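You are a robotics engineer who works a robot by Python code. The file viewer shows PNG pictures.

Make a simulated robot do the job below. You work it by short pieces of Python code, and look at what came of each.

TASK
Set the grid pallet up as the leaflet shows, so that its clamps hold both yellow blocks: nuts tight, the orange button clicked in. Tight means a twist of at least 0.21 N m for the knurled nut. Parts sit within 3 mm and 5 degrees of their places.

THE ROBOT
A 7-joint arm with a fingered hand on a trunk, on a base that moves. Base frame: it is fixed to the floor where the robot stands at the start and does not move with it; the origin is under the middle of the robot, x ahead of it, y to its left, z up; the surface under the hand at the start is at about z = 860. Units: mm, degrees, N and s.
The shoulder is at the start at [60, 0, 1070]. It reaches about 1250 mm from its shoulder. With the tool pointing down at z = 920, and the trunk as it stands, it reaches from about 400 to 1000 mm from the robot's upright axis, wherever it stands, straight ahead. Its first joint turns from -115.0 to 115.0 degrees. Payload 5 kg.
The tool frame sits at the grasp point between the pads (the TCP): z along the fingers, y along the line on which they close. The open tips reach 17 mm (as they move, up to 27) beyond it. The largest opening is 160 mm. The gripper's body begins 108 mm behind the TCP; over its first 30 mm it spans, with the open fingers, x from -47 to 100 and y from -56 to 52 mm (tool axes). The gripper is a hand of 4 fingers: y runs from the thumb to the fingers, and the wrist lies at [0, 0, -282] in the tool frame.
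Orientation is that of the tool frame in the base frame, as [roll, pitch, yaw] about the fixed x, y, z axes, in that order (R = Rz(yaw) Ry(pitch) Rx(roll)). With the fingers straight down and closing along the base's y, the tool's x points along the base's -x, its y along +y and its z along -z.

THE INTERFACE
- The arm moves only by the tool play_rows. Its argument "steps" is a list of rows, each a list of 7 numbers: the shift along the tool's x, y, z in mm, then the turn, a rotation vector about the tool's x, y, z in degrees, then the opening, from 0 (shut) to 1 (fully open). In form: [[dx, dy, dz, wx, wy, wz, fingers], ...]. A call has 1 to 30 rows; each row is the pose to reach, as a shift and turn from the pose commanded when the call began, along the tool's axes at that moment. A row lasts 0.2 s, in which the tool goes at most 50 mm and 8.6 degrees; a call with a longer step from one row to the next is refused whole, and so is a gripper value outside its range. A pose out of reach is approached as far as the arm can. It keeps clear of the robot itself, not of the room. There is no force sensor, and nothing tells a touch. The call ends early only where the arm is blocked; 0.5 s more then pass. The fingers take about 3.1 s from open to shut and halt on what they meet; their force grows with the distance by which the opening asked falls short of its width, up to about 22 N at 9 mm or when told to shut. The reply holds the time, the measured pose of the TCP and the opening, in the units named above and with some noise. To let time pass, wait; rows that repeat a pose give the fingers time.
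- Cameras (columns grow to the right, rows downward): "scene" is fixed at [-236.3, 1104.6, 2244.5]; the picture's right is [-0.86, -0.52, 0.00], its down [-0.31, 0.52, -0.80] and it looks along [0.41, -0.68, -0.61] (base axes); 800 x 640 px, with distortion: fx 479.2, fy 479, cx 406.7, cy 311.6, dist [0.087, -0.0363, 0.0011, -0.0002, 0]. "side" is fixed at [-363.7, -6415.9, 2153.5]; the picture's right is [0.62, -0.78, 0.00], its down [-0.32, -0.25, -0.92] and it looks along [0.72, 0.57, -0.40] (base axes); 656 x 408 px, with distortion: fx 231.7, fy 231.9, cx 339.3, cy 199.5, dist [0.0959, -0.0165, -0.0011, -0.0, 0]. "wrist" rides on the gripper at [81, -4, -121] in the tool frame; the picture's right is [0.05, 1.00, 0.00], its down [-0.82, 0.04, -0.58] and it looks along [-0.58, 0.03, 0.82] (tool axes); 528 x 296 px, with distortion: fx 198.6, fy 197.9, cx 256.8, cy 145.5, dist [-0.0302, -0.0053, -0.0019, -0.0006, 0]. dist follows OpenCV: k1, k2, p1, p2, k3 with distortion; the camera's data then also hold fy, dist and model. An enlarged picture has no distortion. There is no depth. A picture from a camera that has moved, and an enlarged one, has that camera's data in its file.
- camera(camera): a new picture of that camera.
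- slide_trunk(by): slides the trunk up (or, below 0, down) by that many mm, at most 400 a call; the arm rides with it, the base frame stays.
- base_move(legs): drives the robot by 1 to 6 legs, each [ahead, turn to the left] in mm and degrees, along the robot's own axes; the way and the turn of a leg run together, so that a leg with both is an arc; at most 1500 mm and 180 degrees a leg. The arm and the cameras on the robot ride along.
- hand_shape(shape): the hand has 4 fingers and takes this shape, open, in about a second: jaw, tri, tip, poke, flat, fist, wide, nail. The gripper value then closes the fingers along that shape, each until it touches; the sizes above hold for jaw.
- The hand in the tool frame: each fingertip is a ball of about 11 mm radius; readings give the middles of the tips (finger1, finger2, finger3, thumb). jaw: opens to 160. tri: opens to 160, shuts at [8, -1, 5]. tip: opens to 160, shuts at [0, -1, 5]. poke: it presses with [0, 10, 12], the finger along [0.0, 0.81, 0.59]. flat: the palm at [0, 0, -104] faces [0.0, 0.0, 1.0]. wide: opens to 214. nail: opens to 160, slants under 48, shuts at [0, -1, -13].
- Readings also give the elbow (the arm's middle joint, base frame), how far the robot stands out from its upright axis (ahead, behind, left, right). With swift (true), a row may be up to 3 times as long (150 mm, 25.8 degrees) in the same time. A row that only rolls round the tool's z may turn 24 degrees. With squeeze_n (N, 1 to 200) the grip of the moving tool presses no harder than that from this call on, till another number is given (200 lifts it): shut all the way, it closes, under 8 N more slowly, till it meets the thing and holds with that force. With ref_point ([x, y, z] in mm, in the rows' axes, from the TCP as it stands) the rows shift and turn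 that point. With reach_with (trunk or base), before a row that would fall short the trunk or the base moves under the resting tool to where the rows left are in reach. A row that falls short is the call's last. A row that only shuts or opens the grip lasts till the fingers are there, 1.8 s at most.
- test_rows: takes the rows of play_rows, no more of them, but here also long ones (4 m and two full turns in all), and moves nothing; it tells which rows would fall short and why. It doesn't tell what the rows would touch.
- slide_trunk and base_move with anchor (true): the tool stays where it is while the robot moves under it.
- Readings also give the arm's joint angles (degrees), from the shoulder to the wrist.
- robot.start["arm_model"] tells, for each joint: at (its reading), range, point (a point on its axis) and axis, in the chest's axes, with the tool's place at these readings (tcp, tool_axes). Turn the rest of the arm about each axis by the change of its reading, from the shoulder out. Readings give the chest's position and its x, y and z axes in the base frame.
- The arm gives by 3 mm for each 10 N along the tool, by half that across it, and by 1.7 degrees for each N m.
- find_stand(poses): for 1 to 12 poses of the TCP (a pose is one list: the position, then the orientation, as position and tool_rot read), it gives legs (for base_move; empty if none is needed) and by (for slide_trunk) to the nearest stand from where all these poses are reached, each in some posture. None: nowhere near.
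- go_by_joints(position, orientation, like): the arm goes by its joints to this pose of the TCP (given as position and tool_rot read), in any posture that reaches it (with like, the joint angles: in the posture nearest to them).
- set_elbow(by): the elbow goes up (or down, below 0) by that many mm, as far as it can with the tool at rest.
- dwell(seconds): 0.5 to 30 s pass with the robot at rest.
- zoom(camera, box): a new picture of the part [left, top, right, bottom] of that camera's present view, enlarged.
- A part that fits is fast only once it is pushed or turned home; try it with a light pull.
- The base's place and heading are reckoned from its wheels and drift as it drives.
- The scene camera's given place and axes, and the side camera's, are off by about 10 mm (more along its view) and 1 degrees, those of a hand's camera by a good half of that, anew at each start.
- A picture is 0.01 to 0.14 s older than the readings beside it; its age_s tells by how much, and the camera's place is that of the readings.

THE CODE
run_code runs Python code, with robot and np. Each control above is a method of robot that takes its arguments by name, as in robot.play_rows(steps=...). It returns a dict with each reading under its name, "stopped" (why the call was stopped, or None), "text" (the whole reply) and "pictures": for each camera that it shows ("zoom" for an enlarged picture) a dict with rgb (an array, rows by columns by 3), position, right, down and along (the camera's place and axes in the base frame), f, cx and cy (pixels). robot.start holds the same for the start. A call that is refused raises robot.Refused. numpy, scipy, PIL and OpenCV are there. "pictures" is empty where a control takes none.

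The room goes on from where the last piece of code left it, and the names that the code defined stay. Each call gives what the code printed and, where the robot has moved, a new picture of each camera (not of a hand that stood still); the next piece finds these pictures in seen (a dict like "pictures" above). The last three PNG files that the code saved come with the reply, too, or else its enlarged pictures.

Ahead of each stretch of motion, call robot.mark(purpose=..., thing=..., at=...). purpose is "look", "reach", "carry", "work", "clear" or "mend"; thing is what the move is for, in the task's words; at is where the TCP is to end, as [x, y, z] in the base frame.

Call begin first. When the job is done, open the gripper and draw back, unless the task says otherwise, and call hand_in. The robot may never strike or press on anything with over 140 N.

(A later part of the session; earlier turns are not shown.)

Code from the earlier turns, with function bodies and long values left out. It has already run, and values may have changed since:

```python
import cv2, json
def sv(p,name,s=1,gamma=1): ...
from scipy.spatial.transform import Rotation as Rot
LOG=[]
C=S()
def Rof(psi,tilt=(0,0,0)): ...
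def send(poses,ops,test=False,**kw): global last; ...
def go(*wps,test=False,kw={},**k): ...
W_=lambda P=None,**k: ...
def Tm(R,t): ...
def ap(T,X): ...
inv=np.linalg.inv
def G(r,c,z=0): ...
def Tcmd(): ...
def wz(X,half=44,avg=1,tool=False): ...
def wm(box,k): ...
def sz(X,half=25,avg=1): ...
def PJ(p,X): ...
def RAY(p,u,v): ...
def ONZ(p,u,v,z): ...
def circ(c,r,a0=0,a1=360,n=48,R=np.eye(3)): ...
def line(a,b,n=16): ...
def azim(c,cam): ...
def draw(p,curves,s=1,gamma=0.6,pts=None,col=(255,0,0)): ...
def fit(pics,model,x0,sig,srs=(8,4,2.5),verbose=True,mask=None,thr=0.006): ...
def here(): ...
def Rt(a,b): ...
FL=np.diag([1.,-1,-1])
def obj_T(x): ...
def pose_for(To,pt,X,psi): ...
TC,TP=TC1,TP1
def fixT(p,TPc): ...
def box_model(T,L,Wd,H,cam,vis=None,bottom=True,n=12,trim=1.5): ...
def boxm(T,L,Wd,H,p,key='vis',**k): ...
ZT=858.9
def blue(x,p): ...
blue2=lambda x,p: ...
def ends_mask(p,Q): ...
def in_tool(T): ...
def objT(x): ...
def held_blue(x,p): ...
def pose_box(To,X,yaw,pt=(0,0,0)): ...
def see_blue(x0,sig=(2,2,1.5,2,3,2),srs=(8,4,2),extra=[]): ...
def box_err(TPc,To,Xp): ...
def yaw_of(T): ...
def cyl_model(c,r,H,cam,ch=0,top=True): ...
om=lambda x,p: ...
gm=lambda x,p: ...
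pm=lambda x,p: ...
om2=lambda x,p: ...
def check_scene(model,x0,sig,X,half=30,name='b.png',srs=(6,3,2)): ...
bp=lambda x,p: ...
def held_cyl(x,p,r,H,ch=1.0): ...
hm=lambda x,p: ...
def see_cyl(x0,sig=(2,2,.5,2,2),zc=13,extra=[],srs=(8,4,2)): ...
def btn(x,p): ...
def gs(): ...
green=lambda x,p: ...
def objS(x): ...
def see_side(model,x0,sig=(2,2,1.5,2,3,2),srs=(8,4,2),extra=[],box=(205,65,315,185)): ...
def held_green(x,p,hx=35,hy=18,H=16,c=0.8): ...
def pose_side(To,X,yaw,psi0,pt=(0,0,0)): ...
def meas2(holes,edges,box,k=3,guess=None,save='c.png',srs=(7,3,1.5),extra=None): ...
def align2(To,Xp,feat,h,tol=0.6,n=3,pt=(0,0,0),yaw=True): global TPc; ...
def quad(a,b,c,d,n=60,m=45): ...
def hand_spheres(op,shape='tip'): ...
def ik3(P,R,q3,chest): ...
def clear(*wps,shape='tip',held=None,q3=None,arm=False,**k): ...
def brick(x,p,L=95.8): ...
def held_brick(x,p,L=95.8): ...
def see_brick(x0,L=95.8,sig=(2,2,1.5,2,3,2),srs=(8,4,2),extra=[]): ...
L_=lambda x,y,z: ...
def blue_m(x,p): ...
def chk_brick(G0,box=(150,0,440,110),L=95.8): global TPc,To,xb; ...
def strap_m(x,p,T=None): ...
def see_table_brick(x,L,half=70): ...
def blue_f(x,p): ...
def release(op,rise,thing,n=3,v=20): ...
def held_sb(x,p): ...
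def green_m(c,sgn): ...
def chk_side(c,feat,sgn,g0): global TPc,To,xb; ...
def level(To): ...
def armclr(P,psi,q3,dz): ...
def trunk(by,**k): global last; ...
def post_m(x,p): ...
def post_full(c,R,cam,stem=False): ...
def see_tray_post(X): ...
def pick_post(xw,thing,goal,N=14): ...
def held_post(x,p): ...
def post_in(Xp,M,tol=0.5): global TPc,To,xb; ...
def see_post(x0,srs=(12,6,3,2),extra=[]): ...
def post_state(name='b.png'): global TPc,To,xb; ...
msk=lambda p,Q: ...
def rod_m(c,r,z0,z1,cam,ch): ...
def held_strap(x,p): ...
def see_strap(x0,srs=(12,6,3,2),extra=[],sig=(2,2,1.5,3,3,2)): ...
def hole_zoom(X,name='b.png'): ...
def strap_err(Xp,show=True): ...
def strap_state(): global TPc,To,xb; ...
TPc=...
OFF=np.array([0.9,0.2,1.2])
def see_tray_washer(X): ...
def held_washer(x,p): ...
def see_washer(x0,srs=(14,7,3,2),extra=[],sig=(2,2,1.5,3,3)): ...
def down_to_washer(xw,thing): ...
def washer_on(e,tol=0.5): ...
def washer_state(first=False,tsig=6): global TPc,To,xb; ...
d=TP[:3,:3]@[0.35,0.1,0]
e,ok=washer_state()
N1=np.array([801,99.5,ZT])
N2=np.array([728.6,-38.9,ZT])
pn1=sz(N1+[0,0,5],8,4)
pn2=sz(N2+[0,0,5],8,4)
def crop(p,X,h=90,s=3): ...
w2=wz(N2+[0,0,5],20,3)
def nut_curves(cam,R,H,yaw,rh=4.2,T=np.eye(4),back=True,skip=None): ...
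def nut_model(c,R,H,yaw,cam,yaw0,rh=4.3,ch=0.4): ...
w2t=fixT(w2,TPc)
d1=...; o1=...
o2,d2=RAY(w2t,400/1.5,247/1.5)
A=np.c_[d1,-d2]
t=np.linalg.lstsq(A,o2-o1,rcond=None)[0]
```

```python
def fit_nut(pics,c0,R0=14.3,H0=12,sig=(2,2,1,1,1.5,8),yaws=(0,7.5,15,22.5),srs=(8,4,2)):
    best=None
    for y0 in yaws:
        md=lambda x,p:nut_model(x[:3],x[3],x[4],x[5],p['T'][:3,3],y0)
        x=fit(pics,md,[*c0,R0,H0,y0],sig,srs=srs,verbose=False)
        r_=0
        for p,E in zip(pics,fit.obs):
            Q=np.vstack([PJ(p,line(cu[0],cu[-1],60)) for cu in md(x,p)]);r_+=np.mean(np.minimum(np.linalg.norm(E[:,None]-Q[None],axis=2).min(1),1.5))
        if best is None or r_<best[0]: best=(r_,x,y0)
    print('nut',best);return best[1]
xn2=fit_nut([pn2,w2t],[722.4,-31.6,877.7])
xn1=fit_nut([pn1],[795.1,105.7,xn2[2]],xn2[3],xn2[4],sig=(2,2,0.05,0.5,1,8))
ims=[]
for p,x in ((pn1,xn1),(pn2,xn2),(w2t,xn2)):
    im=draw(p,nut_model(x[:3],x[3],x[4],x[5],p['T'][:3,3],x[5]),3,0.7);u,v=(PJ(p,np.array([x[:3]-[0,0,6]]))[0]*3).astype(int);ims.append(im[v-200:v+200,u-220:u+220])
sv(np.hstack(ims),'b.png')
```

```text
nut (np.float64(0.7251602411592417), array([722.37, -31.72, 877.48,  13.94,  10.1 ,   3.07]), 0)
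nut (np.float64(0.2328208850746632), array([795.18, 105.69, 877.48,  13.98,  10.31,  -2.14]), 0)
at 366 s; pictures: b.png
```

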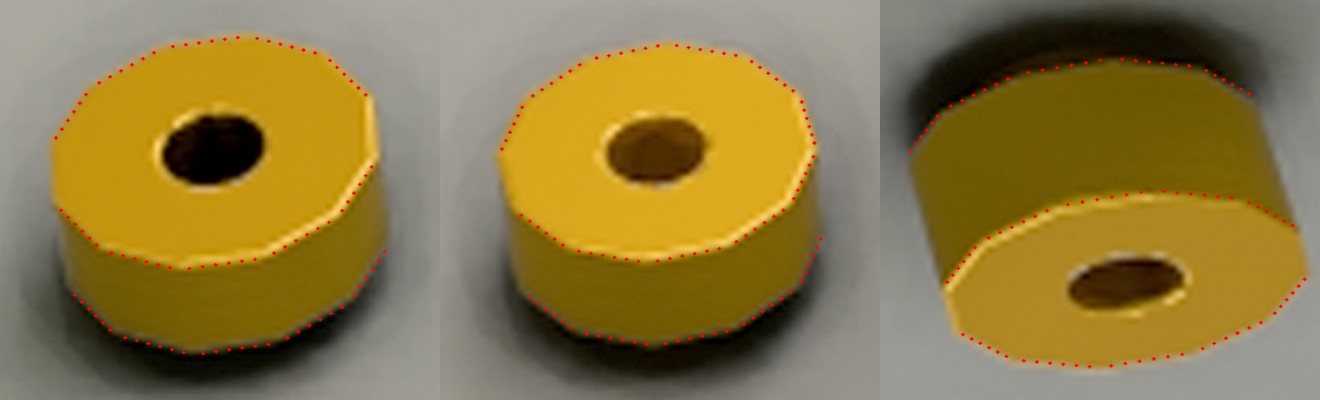

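```python
seenk=set()
for P,psi,tl,r in LOG:
    k=(r.get('shape'),round(r['opening']/2))
    if r.get('shape')!='nail' and k not in seenk and r['opening']<70:
        seenk.add(k);print(r.get('shape'),r['time'],r['opening'],r['fingertips'])
print(robot.start['arm_model'])
```

```text
tip 4.6 46.6 [[30.2, 125.1, -15.4], [0.2, 27.5, 6.5], [-29.9, 124.5, -14.8], [0.4, -42.6, 3.8]]
tip 7.2 24.2 [[30.2, 125.1, -15.4], [-0.2, 22.7, 6.7], [-29.9, 124.5, -14.8], [-0.3, -25.1, 4.8]]
tip 10.8 20.5 [[30.2, 125.1, -15.4], [0.5, 20.4, 5.3], [-29.9, 124.5, -14.8], [-0.1, -22.7, 4.0]]
tip 12.1 8.7 [[30.2, 125.1, -15.4], [-0.2, 14.0, 7.2], [-29.9, 124.5, -14.8], [0.1, -17.4, 3.9]]
tip 13.0 6.2 [[29.4, 105.8, 0.0], [-0.8, 12.0, 5.5], [-29.7, 106.0, 0.2], [-0.9, -15.9, 4.4]]
tip 20.6 22.0 [[29.7, 125.5, -14.8], [0.1, 23.9, 8.0], [-29.4, 124.7, -15.2], [-0.4, -24.1, 3.6]]
tip 24.2 4.4 [[29.7, 125.5, -14.8], [-0.5, 14.4, 7.7], [-29.4, 124.7, -15.2], [0.5, -17.2, 5.1]]
tip 93.3 36.4 [[30.7, 119.5, -11.5], [0.0, 27.9, 6.5], [-29.8, 123.6, -13.4], [0.0, -30.8, 4.4]]
tip 95.1 18.5 [[30.0, 119.8, -9.8], [-0.3, 20.7, 6.5], [-29.8, 123.6, -13.4], [-0.2, -23.1, 4.3]]
tip 101.8 0.1 [[29.7, 94.7, 3.7], [0.0, 7.4, 6.6], [-30.6, 94.2, 3.3], [-0.7, -10.3, 3.6]]
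tip 140.6 49.4 [[29.6, 123.0, -12.8], [0.4, 34.0, 6.2], [-30.0, 120.9, -13.2], [0.3, -37.6, 4.1]]
tip 143.6 32.3 [[29.8, 104.0, 0.6], [0.0, 23.9, 6.1], [-30.5, 101.0, 1.8], [-0.1, -29.1, 3.6]]
tip 153.3 48.1 [[30.2, 118.7, -10.9], [0.3, 34.2, 5.9], [-30.0, 122.5, -13.1], [0.3, -37.5, 4.1]]
tip 169.4 51.1 [[29.6, 121.8, -11.6], [0.8, 33.4, 6.0], [-30.0, 123.0, -12.6], [-0.3, -38.6, 4.8]]
tip 212.0 28.4 [[30.0, 106.9, -2.4], [0.0, 23.4, 5.5], [-29.7, 107.1, -1.7], [0.5, -27.0, 3.6]]
tip 244.3 29.8 [[29.6, 124.9, -15.0], [0.0, 24.7, 5.9], [-29.7, 125.2, -14.9], [0.2, -28.1, 5.2]]
tip 247.3 12.6 [[29.2, 106.2, -0.7], [-0.4, 16.4, 6.0], [-30.4, 105.9, -1.5], [-0.6, -16.9, 4.2]]
tip 263.4 14.0 [[30.5, 109.0, -2.5], [-0.3, 17.3, 5.8], [-30.1, 105.3, -1.1], [-0.4, -18.2, 4.1]]
tip 278.8 25.2 [[29.7, 125.5, -15.1], [-0.1, 22.0, 6.1], [-30.4, 125.1, -14.6], [-0.3, -25.2, 4.3]]
{'at': [-1.5, 9.86, 17.43, 95.77, -3.06, 74.83, -70.51], 'range': [[-112.0, 112.0], [-18.0, 155.0], [-147.0, 147.0], [2.0, 147.0], [-164.0, 164.0], [-115.0, 115.0], [-172.0, 172.0]], 'point': [[59.9, -0.1, -99.9], [59.9, -0.1, 0.1], [85.6, 0.5, 147.6], [185.6, 16.1, 484.9], [331.2, 65.1, 487.9], [616.3, 166.0, 406.0], [616.3, 166.0, 336.0]], 'axis': [[0.0001, 0.0001, -1.0], [-0.0262, 0.9997, 0.0001], [0.1711, 0.0044, 0.9852], [-0.32, 0.946, 0.0514], [0.9099, 0.322, -0.2615], [-0.3336, 0.9427, -0.0002], [0.0003, -0.0001, -1.0]], 'slides': [False, False, False, False, False, False, False], 'tcp': [616.4, 166.0, 124.3], 'tool_axes': [[-1.0, -0.0001, -0.0003], [-0.0001, 1.0, -0.0001], [0.0003, -0.0001, -1.0]]}
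at 366 s; pictures: none, as the robot has not moved
```

```python
print(ap(inv(TP),xn1[:3]),ap(inv(TP),xn2[:3]))
psn=192.9
hov=np.r_[xn1[:2]-OFF[:2],895.5]-Rof(psn)@[0,-1.5,0]
up=C.P+[0,0,45]
wps=[W_(up,op=0.2,v=20,rad=14),W_(L_(150,-55,98),psi=140,rad=60),W_(L_(330,-130,50),psi=185,rad=80),W_(hov+[0,0,25],psi=psn,rad=20),W_(hov,v=14)]
clear(*wps,shape='nail',arm=True)
go(*wps,test=True)
```

```text
[ 389.96 -240.78  -35.73] [ 283.04 -353.7   -35.73]
18 rows {'leaflet': (60, 7, [0.0, -65.0, -63.0]), 'stud11': (76, 0, [0.0, -46.0, -40.0]), 'stud33': (-1, 0, [0.0, -18.0, -14.0]), 'postA': (68, 0, [0.0, -26.0, -18.0]), 'postB': (7, 0, [0.0, -30.0, -21.0]), 'wall': (22, 17), 'arm': (97, 17, [1.0, 60.0, 15.0, 64.0, -16.0, 58.0, -87.0])} fingers at end 32
18 every row is in reach
fingertips at the last pose, as now bent (base frame): [[745.0, 194.0, 894.0], [792.0, 121.0, 910.0], [804.0, 207.0, 893.0], [800.0, 88.0, 912.0]]
at 366 s; pictures: scene, wrist, side
```

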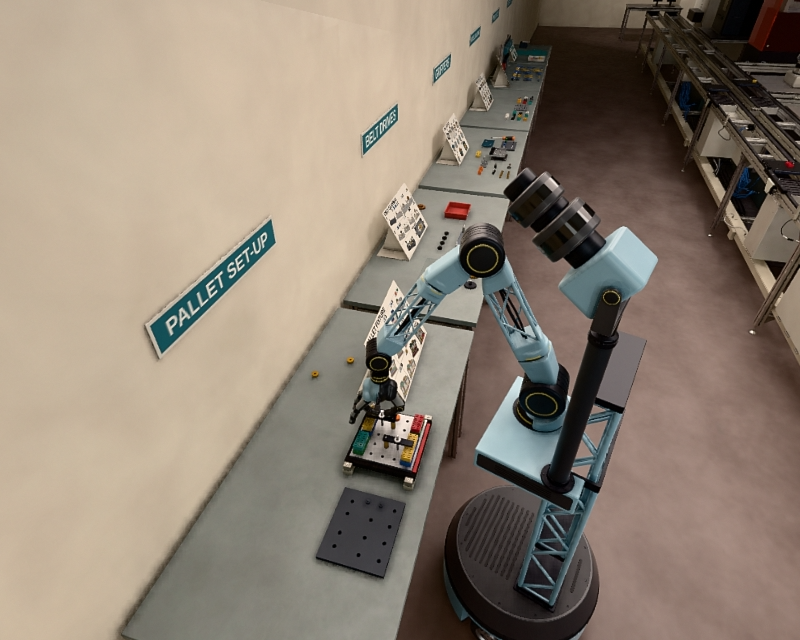

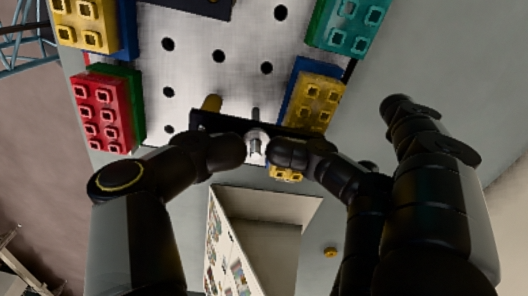

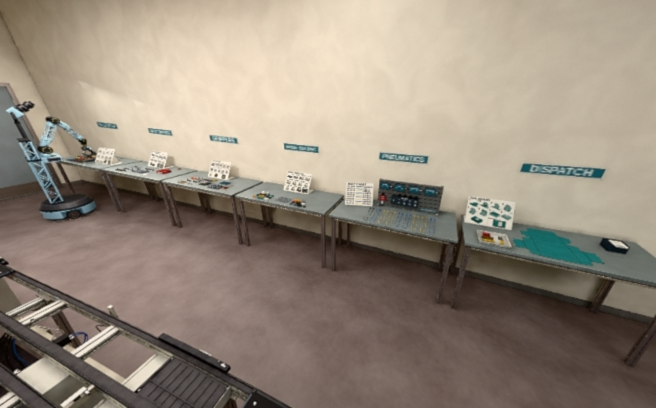

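```python
r=release(0.2,34,'second washer')
sv(wz(ap(TPc,[40,-40,55]),36,1),'b.png',1.6,0.6)
robot.mark(purpose='reach',thing='first knurled nut',at=np.r_[hov[:2],873.5].tolist())
wps=[W_(L_(150,-55,100),psi=140,rad=60),W_(L_(330,-130,50),psi=185,rad=80),W_(hov+[0,0,25],psi=psn,rad=20),W_(hov,v=14)]
r=go(*wps)
pw=wz(xn1[:3]-OFF-[0,0,5],36,3);sv(pw,'a.png',2,0.7)
```

```text
t 368.3 pos [407.0, 205.0, 998.7] rot [179.9, 0.2, 115.5] open 31.7 stopped None
  tips [[30.4, 123.2, -13.9], [-0.3, 26.7, -11.0], [-30.1, 123.9, -16.3], [-0.6, -28.9, -14.0]] q [-9.0, 19.6, 16.6, 125.1, -9.6, 36.4, 7.0]
  cmd [405.67 204.52 995.31] 115.5 [0. 0. 0.]
t 372.0 pos [794.4, 107.5, 898.7] rot [179.9, -0.2, -167.1] open 31.7 stopped None
  tips [[30.4, 123.2, -13.9], [-0.3, 26.7, -11.0], [-30.1, 123.9, -16.3], [-0.6, -28.9, -14.0]] q [7.1, 62.2, 28.9, 63.3, -29.1, 61.4, -80.5]
  cmd [793.95 106.96 895.5 ] 192.9 [0. 0. 0.]
at 372 s; pictures: scene, wrist, side, b.png, a.png
```

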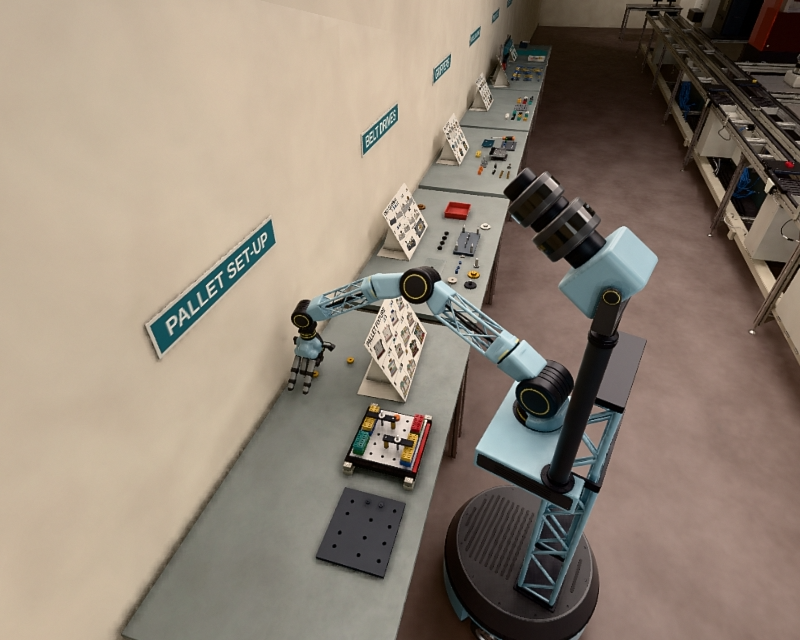

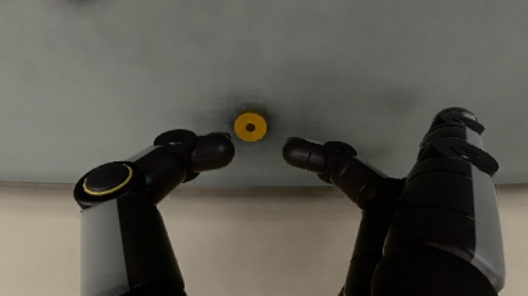

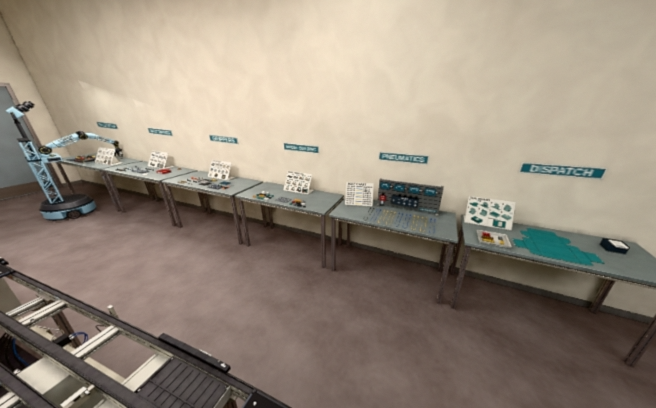

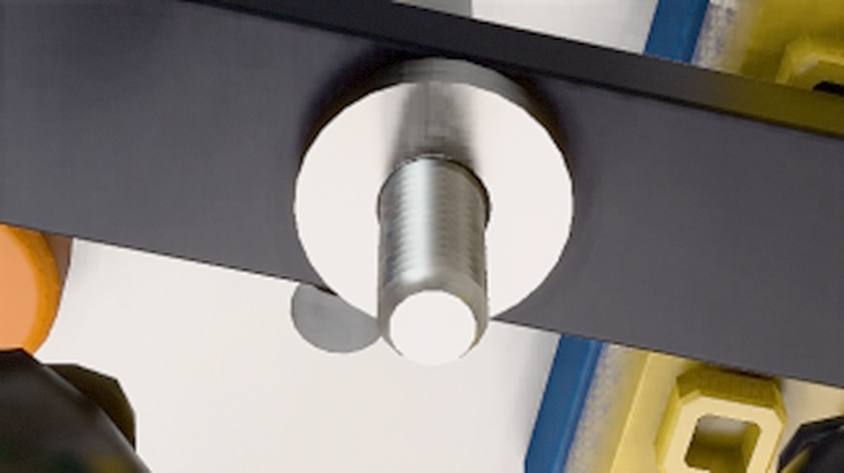

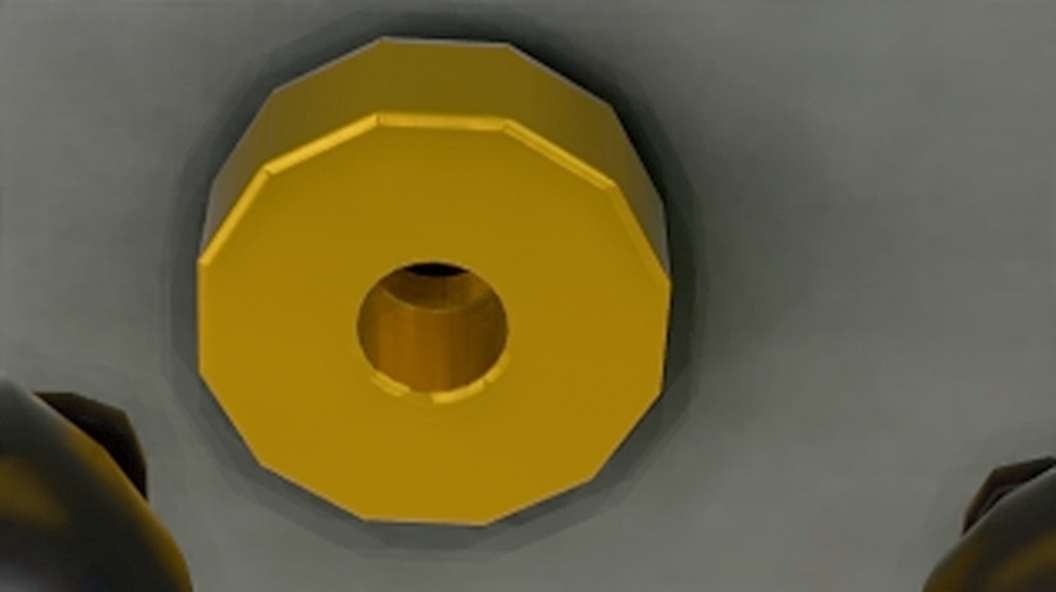

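```python
def nut_cs(T,cam,R=14.0,H=10.0,hole=True,side=(0,0),rh=4.25,ch=0.45,free=None):
    """T: nut frame (origin top middle, z up, a corner on x); cam in the same outer frame; visibility by free (nominal T)"""
    T0=T if free is None else free
    c=ap(inv(T0),cam);az=np.degrees(np.arctan2(c[1],c[0]));cs=[]
    for k in range(12):
        a0=np.radians(30*k);a1=a0+np.pi/6;A=np.array([np.cos(a0),np.sin(a0),0]);B=np.array([np.cos(a1),np.sin(a1),0])
        m=(30*k+15-az+180)%360-180
        if side[0]<abs(m)<side[1]: continue
        seg=lambda r,z:line(r*(0.88*A+0.12*B)+[0,0,z],r*(0.12*A+0.88*B)+[0,0,z],7)
        if abs(m)>84: cs.append(seg(R-0.06,-0.3))
        elif abs(m)<70: cs.append(seg(R-0.06,-H+0.3))
    if hole: cs.append(circ([0,0,-0.1],rh,az-75,az+75,16))
    return [ap(T,c) for c in cs]
def nutT(x): return Tm(Rt(x[3],x[4])@FL@Rot.from_euler('z',x[5],degrees=True).as_matrix(),x[:3])
def see_nut(x0,sig=(2,2,1.5,2,2,6),srs=(14,7,3,1.5),side=(0,0),extra=[],avg=3,half=36,save='a.png'):
    wa=wz(np.array(x0[:3])+[0,0,4],half,avg,tool=True);wt=dict(wa,T=TC);T0=nutT(x0)
    md=lambda x,p:nut_cs(nutT(x),TC[:3,3],side=side,free=T0)
    x=fit([wt],md,x0,sig,srs=srs)
    if save: sv(draw(wa,[ap(Tcmd(),c) for c in md(x,wt)]+extra,2,0.6),save)
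    see_nut.pic=wt
    return x
t0=ap(inv(Tcmd()),xn1[:3]-[0.5,0.5,3.2]);print(t0)
xa=see_nut(np.r_[t0[0],-3.5,t0[2],0,0,15],sig=(3,3,3,.3,.3,6))
print(ap(Tcmd(),xa[:3]))
```

```text
[-0.32 -1.88 21.22]
fit [-0.89 -4.68 21.67 -0.05  0.02 15.61] sd [0.16 0.05 0.29 0.27 0.28 0.71] n 80 / 100 med px 0.3
[795.86 102.59 873.83]
at 372 s; pictures: a.png
```

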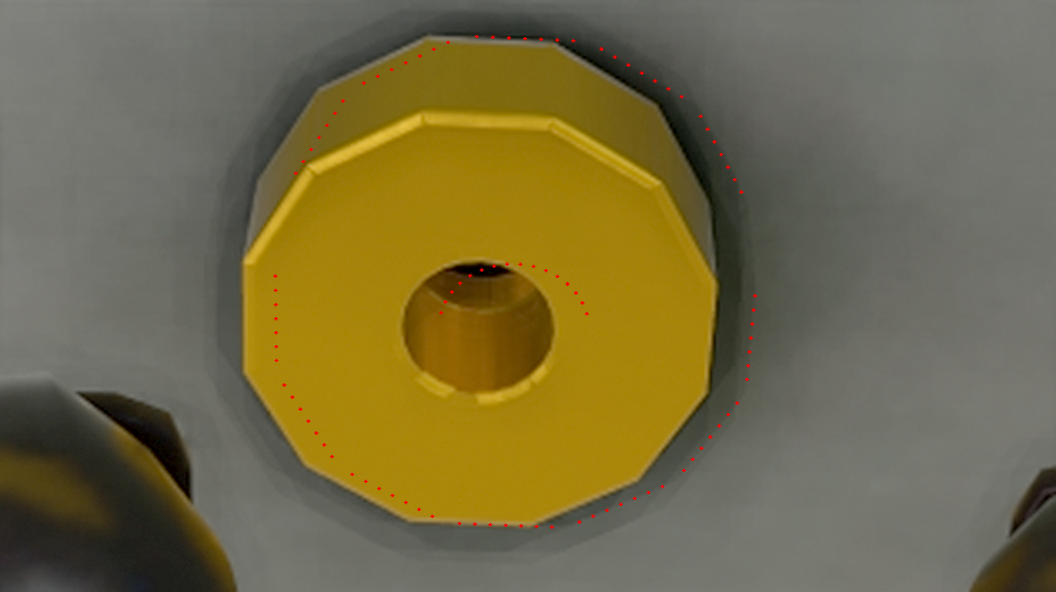

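```python
xa=see_nut([-0.9,-6.6,21.7,0,0,15],sig=(3,3,3,.3,.3,6))
print(ap(Tcmd(),xa[:3]))
sv(sz(xn1[:3],12,3),'b.png',1.2,0.8)
```

```text
fit [-1.41 -6.71 22.52  0.02 -0.3  15.24] sd [0.09 0.03 0.16 0.24 0.23 0.52] n 100 / 100 med px 0.25
[796.82 100.73 872.98]
at 372 s; pictures: a.png, b.png
```

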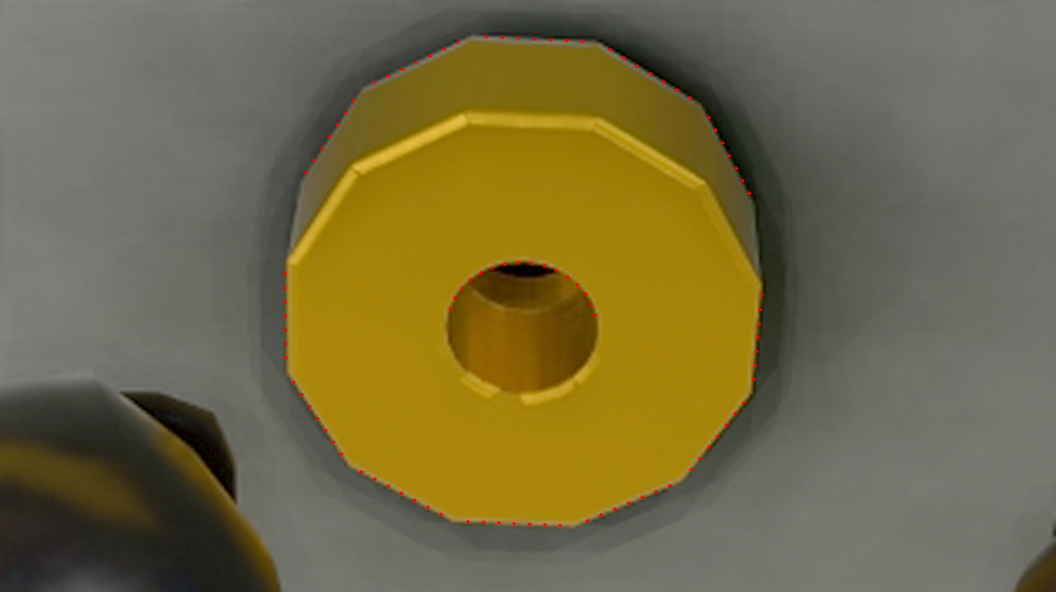

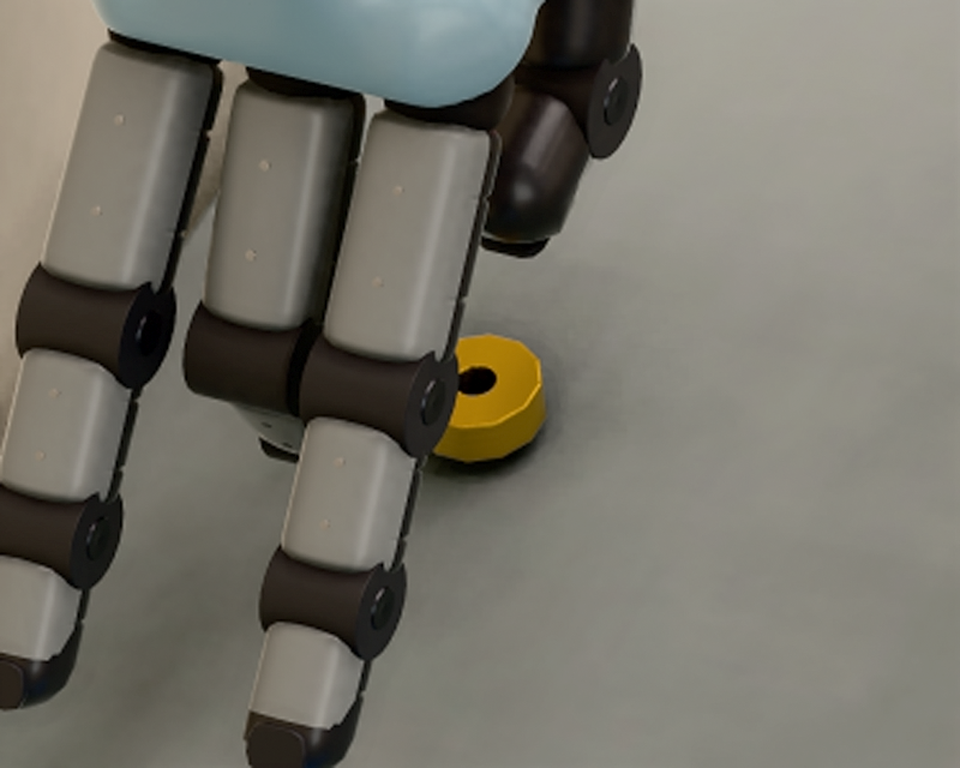

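```python
def down_to_nut(xa,thing,zt=-2.3):
    P=C.P+C.R@[xa[0],xa[1]+1.3,xa[2]-zt]
    robot.mark(purpose='reach',thing=thing,at=P.tolist())
    go(W_(P+[0,0,11],v=10,rad=6),W_(P,v=8))
    return see_nut([0,-1.3,zt,0,0,xa[5]],sig=(2,2,1.5,.3,.3,3),side=(75,105))
xa2=down_to_nut(xa,'first knurled nut')
```

```text
t 373.3 pos [798.1, 103.0, 873.1] rot [179.9, -0.2, -167.1] open 31.7 stopped None
  tips [[30.4, 123.2, -13.9], [-0.3, 26.7, -11.0], [-30.1, 123.9, -16.3], [-0.6, -28.9, -14.0]] q [7.1, 64.1, 28.3, 62.6, -29.5, 60.0, -80.8]
  cmd [796.53 101.99 870.68] 192.9 [0. 0. 0.]
fit [ 0.1  -0.95 -2.64  0.02 -0.39 15.21] sd [0.08 0.03 0.13 0.23 0.2  0.49] n 86 / 86 med px 0.25
at 373 s; pictures: scene, wrist, side, a.png
```

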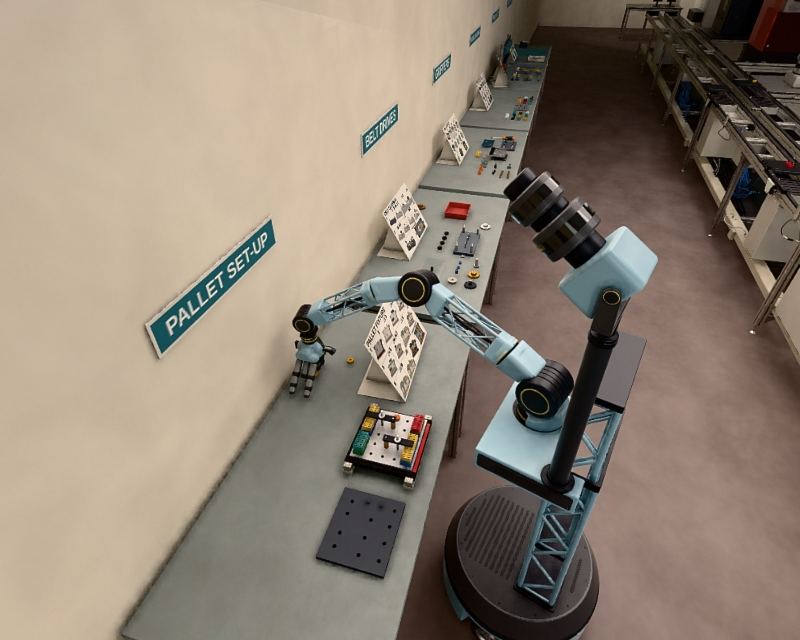

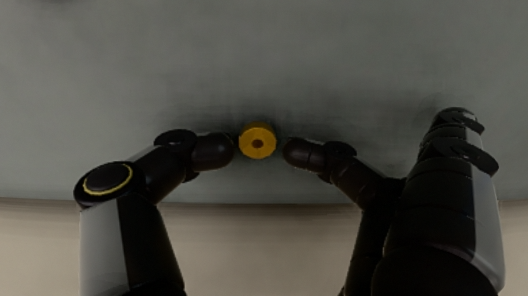

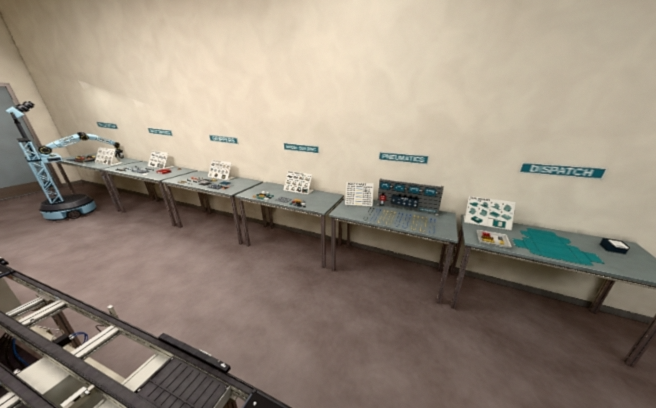

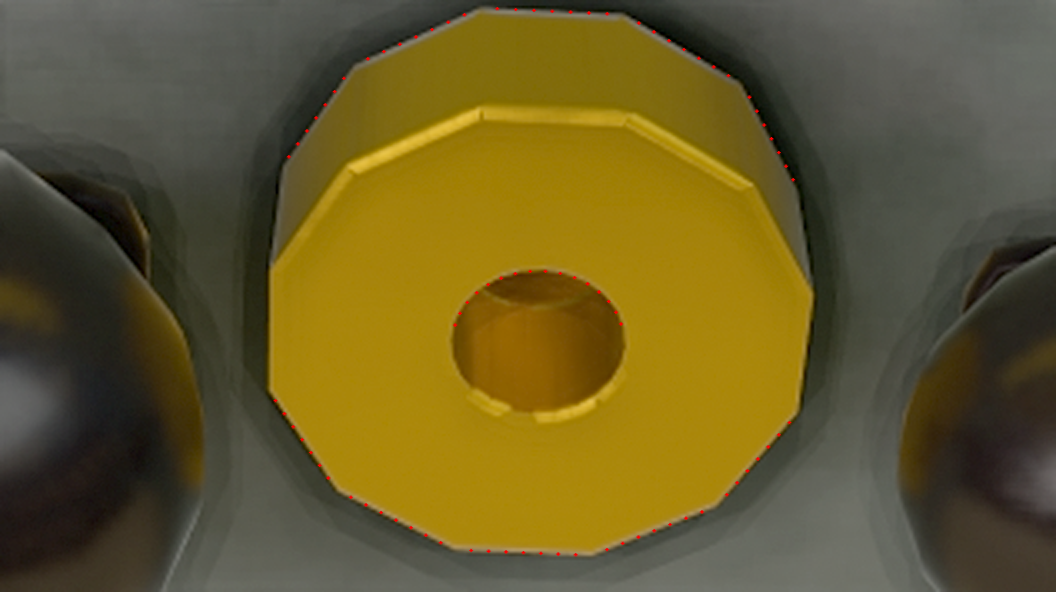

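```python
r=send([here()]*2,[0,0],squeeze_n=12)
xa3=see_nut(xa2+[0,-1,0,0,0,0],sig=(2,2,1.5,3,3,3),side=(50,130),save='b.png')
if 14<r['opening']<24:
    robot.mark(purpose='carry',thing='first knurled nut',at=(L_(40,-40,82)).tolist())
    P0=C.P.copy();r=send([(P0+[0,0,z],C.psi,C.tilt) for z in (3,8,16,24,28)],[0]*5)
    xb=see_nut(xa3,sig=(2,2,1.5,3,3,3),side=(50,130))
    sv(sz(C.P,12,3),'c.png',1.2,0.8)
```

```text
t 375.0 pos [798.1, 103.5, 873.5] rot [179.9, -0.2, -167.1] open 16.3 stopped None
  tips [[30.1, 107.7, -1.4], [0.4, 18.0, -11.0], [-29.8, 107.9, -2.1], [0.2, -24.2, -13.3]] q [7.0, 64.1, 28.3, 62.6, -29.5, 60.0, -80.8]
  cmd [796.53 101.99 870.68] 192.9 [0. 0. 0.]
fit [ 0.67 -2.05 -2.28 -0.47 -0.53 15.17] sd [0.12 0.04 0.2  0.42 0.31 0.71] n 50 / 58 med px 0.03
t 376.5 pos [797.4, 103.1, 901.1] rot [179.9, -0.1, -167.1] open 15.7 stopped None
  tips [[29.2, 95.6, 4.1], [0.4, 18.0, -11.0], [-30.4, 93.5, 4.4], [0.2, -24.2, -13.3]] q [7.8, 62.5, 29.9, 62.9, -30.0, 61.9, -80.4]
  cmd [796.53 101.99 898.68] 192.9 [0. 0. 0.]
fit [-1.1  -2.03  0.61 -0.56 -0.97 14.99] sd [0.12 0.05 0.2  0.52 0.33 0.67] n 58 / 58 med px 0.2
at 377 s; pictures: scene, wrist, side, b.png, a.png, c.png
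```

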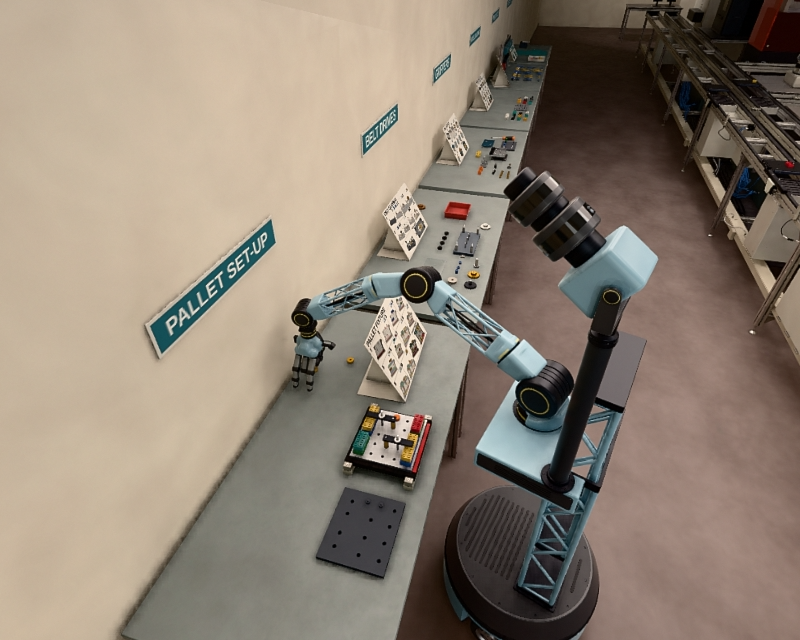

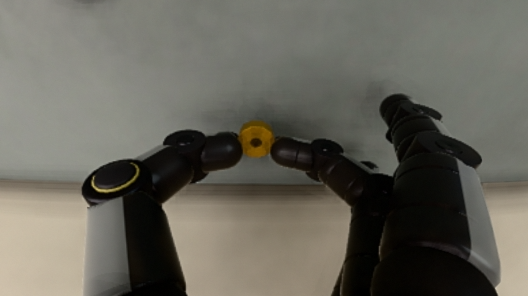

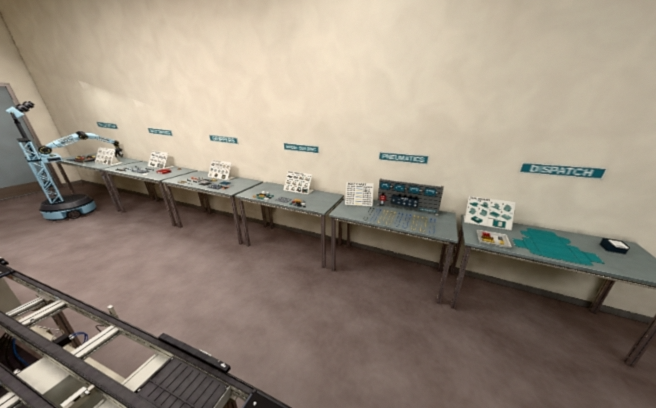

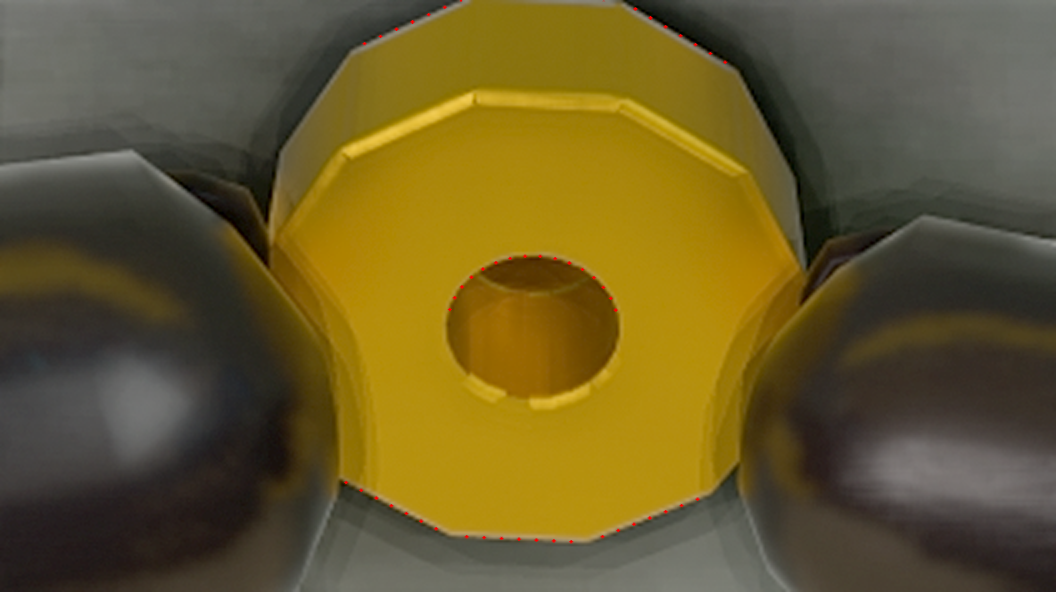

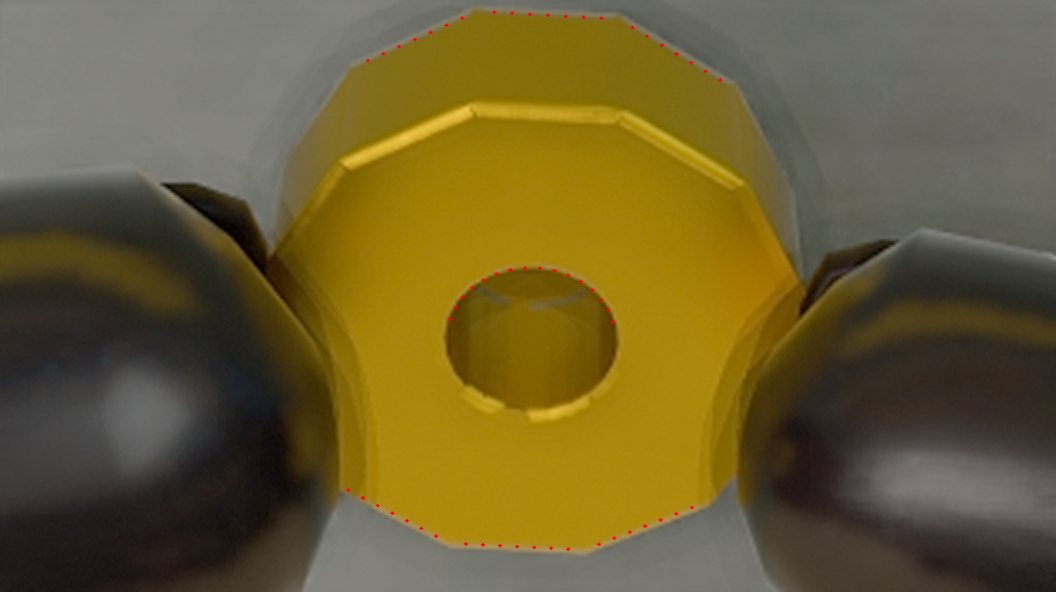

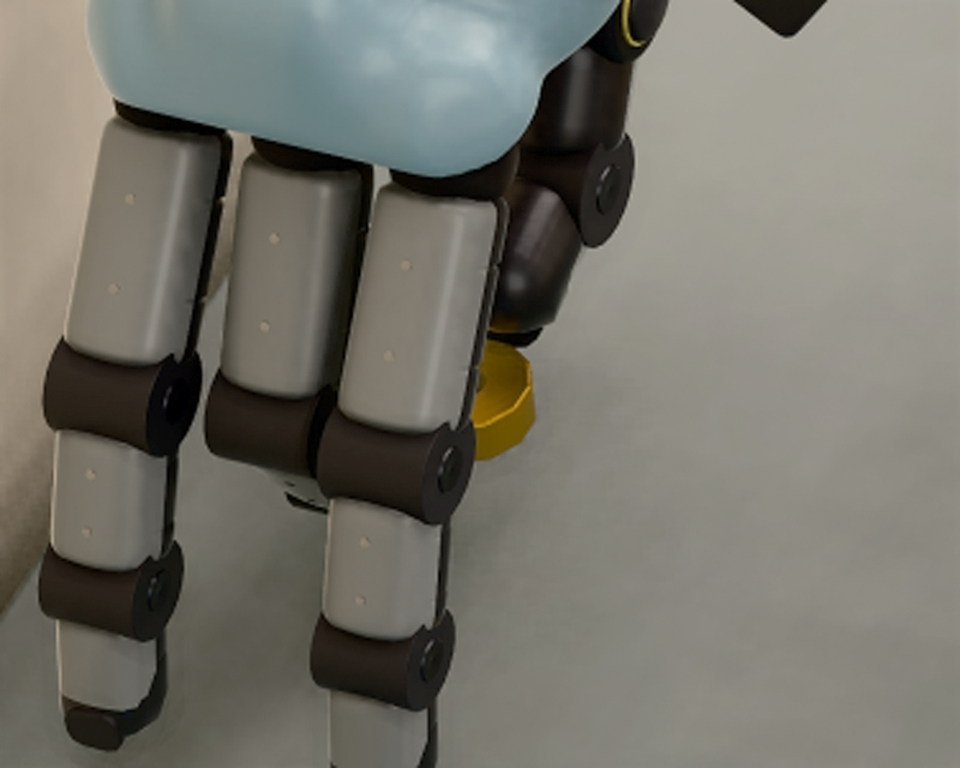

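```python
def chroma(p):
    a=p['rgb'].astype(np.float32);a=cv2.GaussianBlur(a,(0,0),0.5)
    s=np.clip((a[...,0]*0.5+a[...,1]*0.5-a[...,2])/(a[...,0]*0.5+a[...,1]*0.5+a[...,2]+12),0,1)
    s=np.clip(s/0.7,0,1)**(1/0.55)
    return dict(p,rgb=(np.repeat(s[...,None],3,2)*255).astype(np.uint8))
wt=see_nut.pic;pc=chroma(wt)
pt=dict(pw,T=TC);pc0=chroma(pt)
for nm,p,x0,side in (('table',pc0,xa,(0,0)),('table',pc0,xa,(50,130)),('held',pc,xa3,(50,130))):
    T0=nutT(x0)
    md=lambda x,p:nut_cs(nutT(x),TC[:3,3],side=side,free=T0,hole=False,R=x[6],H=x[7])
    x=fit([p],md,np.r_[x0,14,10],[.01,2,.01,.3,.3,3,1,1] if nm=='table' else [2,2,1.5,3,3,3,.001,.001] ,srs=(6,3,1.5))
    if nm=='table' and side[0]: RH=x[6:]
md=lambda x,p:nut_cs(nutT(x),TC[:3,3],side=(50,130),free=nutT(xa3),hole=False,R=RH[0],H=RH[1])
x=fit([pc],md,xa3,[2,2,1.5,3,3,3],srs=(6,3,1.5))
sv(draw(pc,md(x,pc),2,1),'a.png')
```

```text
fit [-1.41 -6.71 22.52  0.02 -0.32 15.3  14.05  9.1 ] sd [0.01 0.03 0.01 0.26 0.22 0.51 0.02 0.11] n 84 / 84 med px 0.2
fit [-1.41 -6.76 22.52  0.01 -0.36 15.11 14.03  9.17] sd [0.01 0.06 0.01 0.29 0.29 0.69 0.05 0.18] n 42 / 42 med px 0.2
fit [-0.57 -2.05 -0.63 -0.45  0.97 15.11 14.   10.  ] sd [0.24 0.11 0.55 0.78 1.17 0.73 0.   0.  ] n 42 / 42 med px 0.02
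fit [ 0.3  -2.12 -1.42 -0.62 -0.18 15.19] sd [0.26 0.09 0.57 0.76 1.18 0.7 ] n 42 / 42 med px 0.08
at 377 s; pictures: a.png
```

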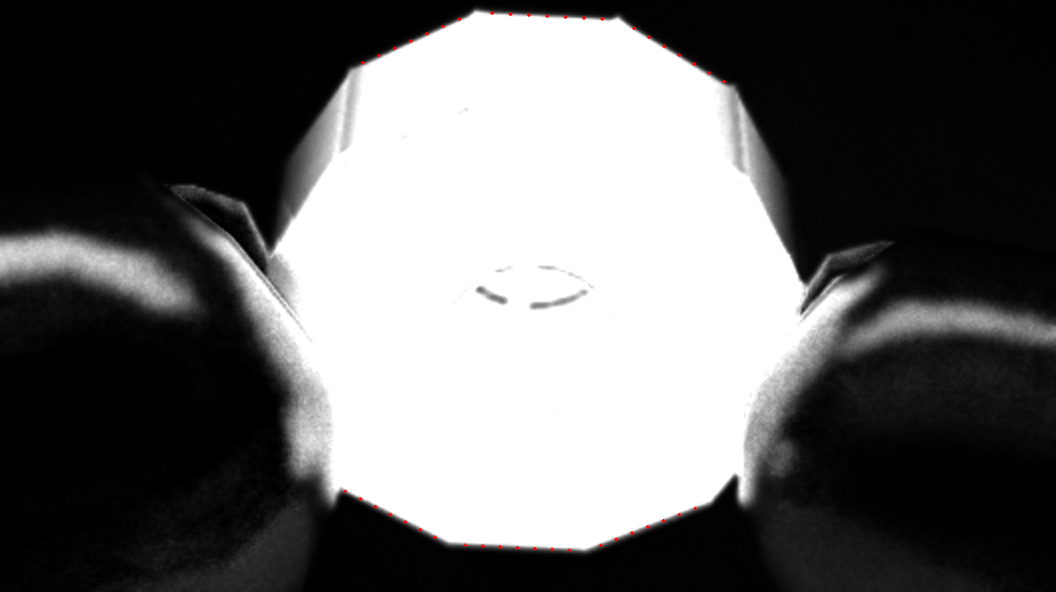

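```python
xb=np.array([0.5,-2.1,-1.8,-0.6,-0.3,15.15])
cs=[circ(np.r_[xn2[:2],xn2[2]-h],r_,azim(xn2[:3],w2t['T'][:3,3])-70,azim(xn2[:3],w2t['T'][:3,3])+70,9) for h,r_ in ((14,8),(16,8),(18,8))]
a=w2t['rgb'][60:130,180:340].astype(float);a=np.clip(a/70,0,1)**0.6*255
im=draw(w2t,cs,6,0.4)[360:780,1080:2040]
sv(np.vstack([cv2.resize(a.astype(np.uint8),None,fx=6,fy=6,interpolation=cv2.INTER_CUBIC),im]),'a.png')
w3=wz(xn2[:3]-[0,0,10],20,4) if False else None
print(PJ(dict(seen['wrist'],T=Tcmd()@TC),np.array([xn2[:3]])) if 'f' in seen['wrist'] else None)
```

```text
[[ 49.32 -56.38]]
at 377 s; pictures: a.png
```

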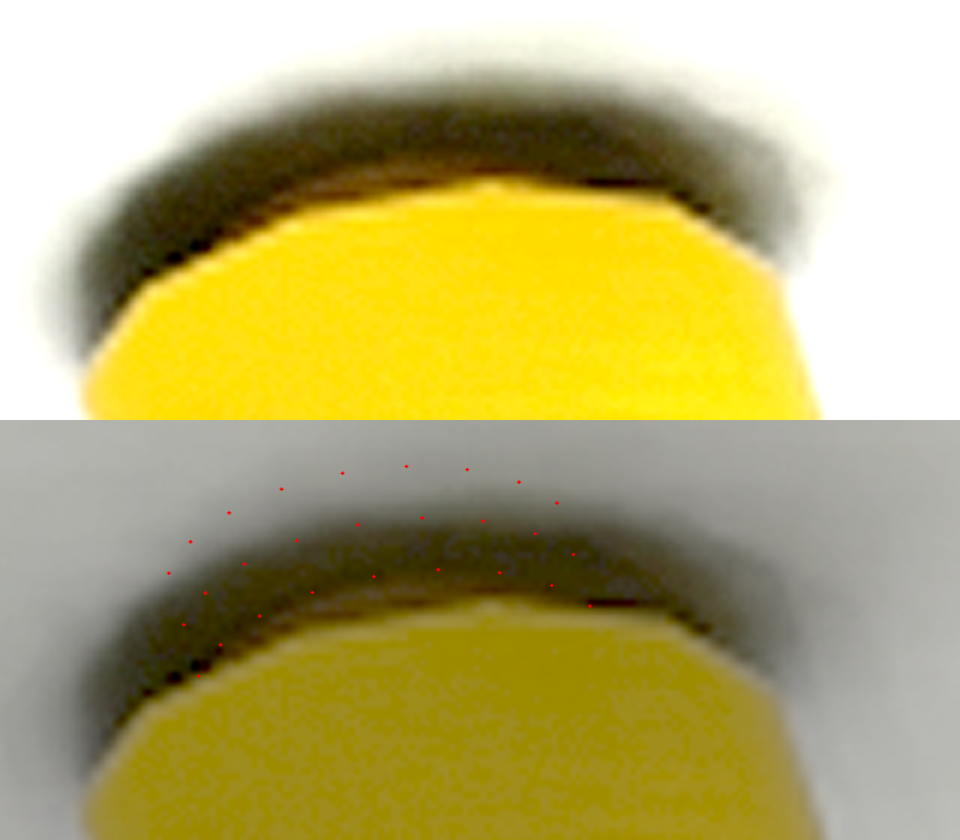

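```python
XS=np.array([39.9,-40.1,69.1])
To=obj_T(np.r_[xb[:3],0,0])
tg=pose_for(To,(0,0,0),L_(XS[0],XS[1],88.5)-[1.2,0.4,1.8],192.9);print(tg)
wps=[W_(L_(335,-135,60),rad=80),W_(L_(150,-55,108),rad=60),W_(tg['P']+[0,0,18],rad=16),W_(tg['P'],v=10)]
clear(*wps,shape='nail',held=(16,),arm=True)
r=go(*wps)
m=wm([60,0,420,220],3)
cs=[ap(TP,circ(G(r_,c_),5.15,n=20)) for r_ in range(5) for c_ in range(5)]+[ap(TP,line([-105,-105,0],[105,-105,0],40)),ap(TP,line([-105,105,0],[105,105,0],40)),ap(TP,line([105,-105,0],[105,105,0],40))]
sv(draw(m,cs,1,0.7),'c.png')
sv(sz(ap(TP,XS),14,3),'b.png',1.2,0.8)
```

```text
{'P': array([403.02, 207.16, 998.11]), 'psi': 192.9, 'tilt': array([-0.,  0.,  0.])}
15 rows {'leaflet': (58, 9, [0.0, -60.0, -63.0]), 'stud11': (41, 14, [30.0, 95.0, 4.0]), 'stud33': (18, 14, [0.0, -21.0, -14.0]), 'postA': (22, 14, [30.0, 95.0, 4.0]), 'postB': (48, 14, [0.0, -21.0, -14.0]), 'wall': (22, 0), 'arm': (95, 0, [8.0, 61.0, 30.0, 65.0, -30.0, 61.0, -80.0])} fingers at end 0
t 379.9 pos [402.8, 208.3, 1001.8] rot [-180.0, -0.1, -167.0] open 15.6 stopped None
  tips [[29.2, 95.6, 4.1], [0.4, 18.0, -11.0], [-30.4, 93.5, 4.4], [0.2, -24.2, -13.3]] q [8.4, 22.6, 37.5, 125.2, -22.0, 38.6, -58.4]
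  cmd [403.02 207.16 998.11] 192.9 [0. 0. 0.]
at 380 s; pictures: scene, wrist, side, c.png, b.png
```

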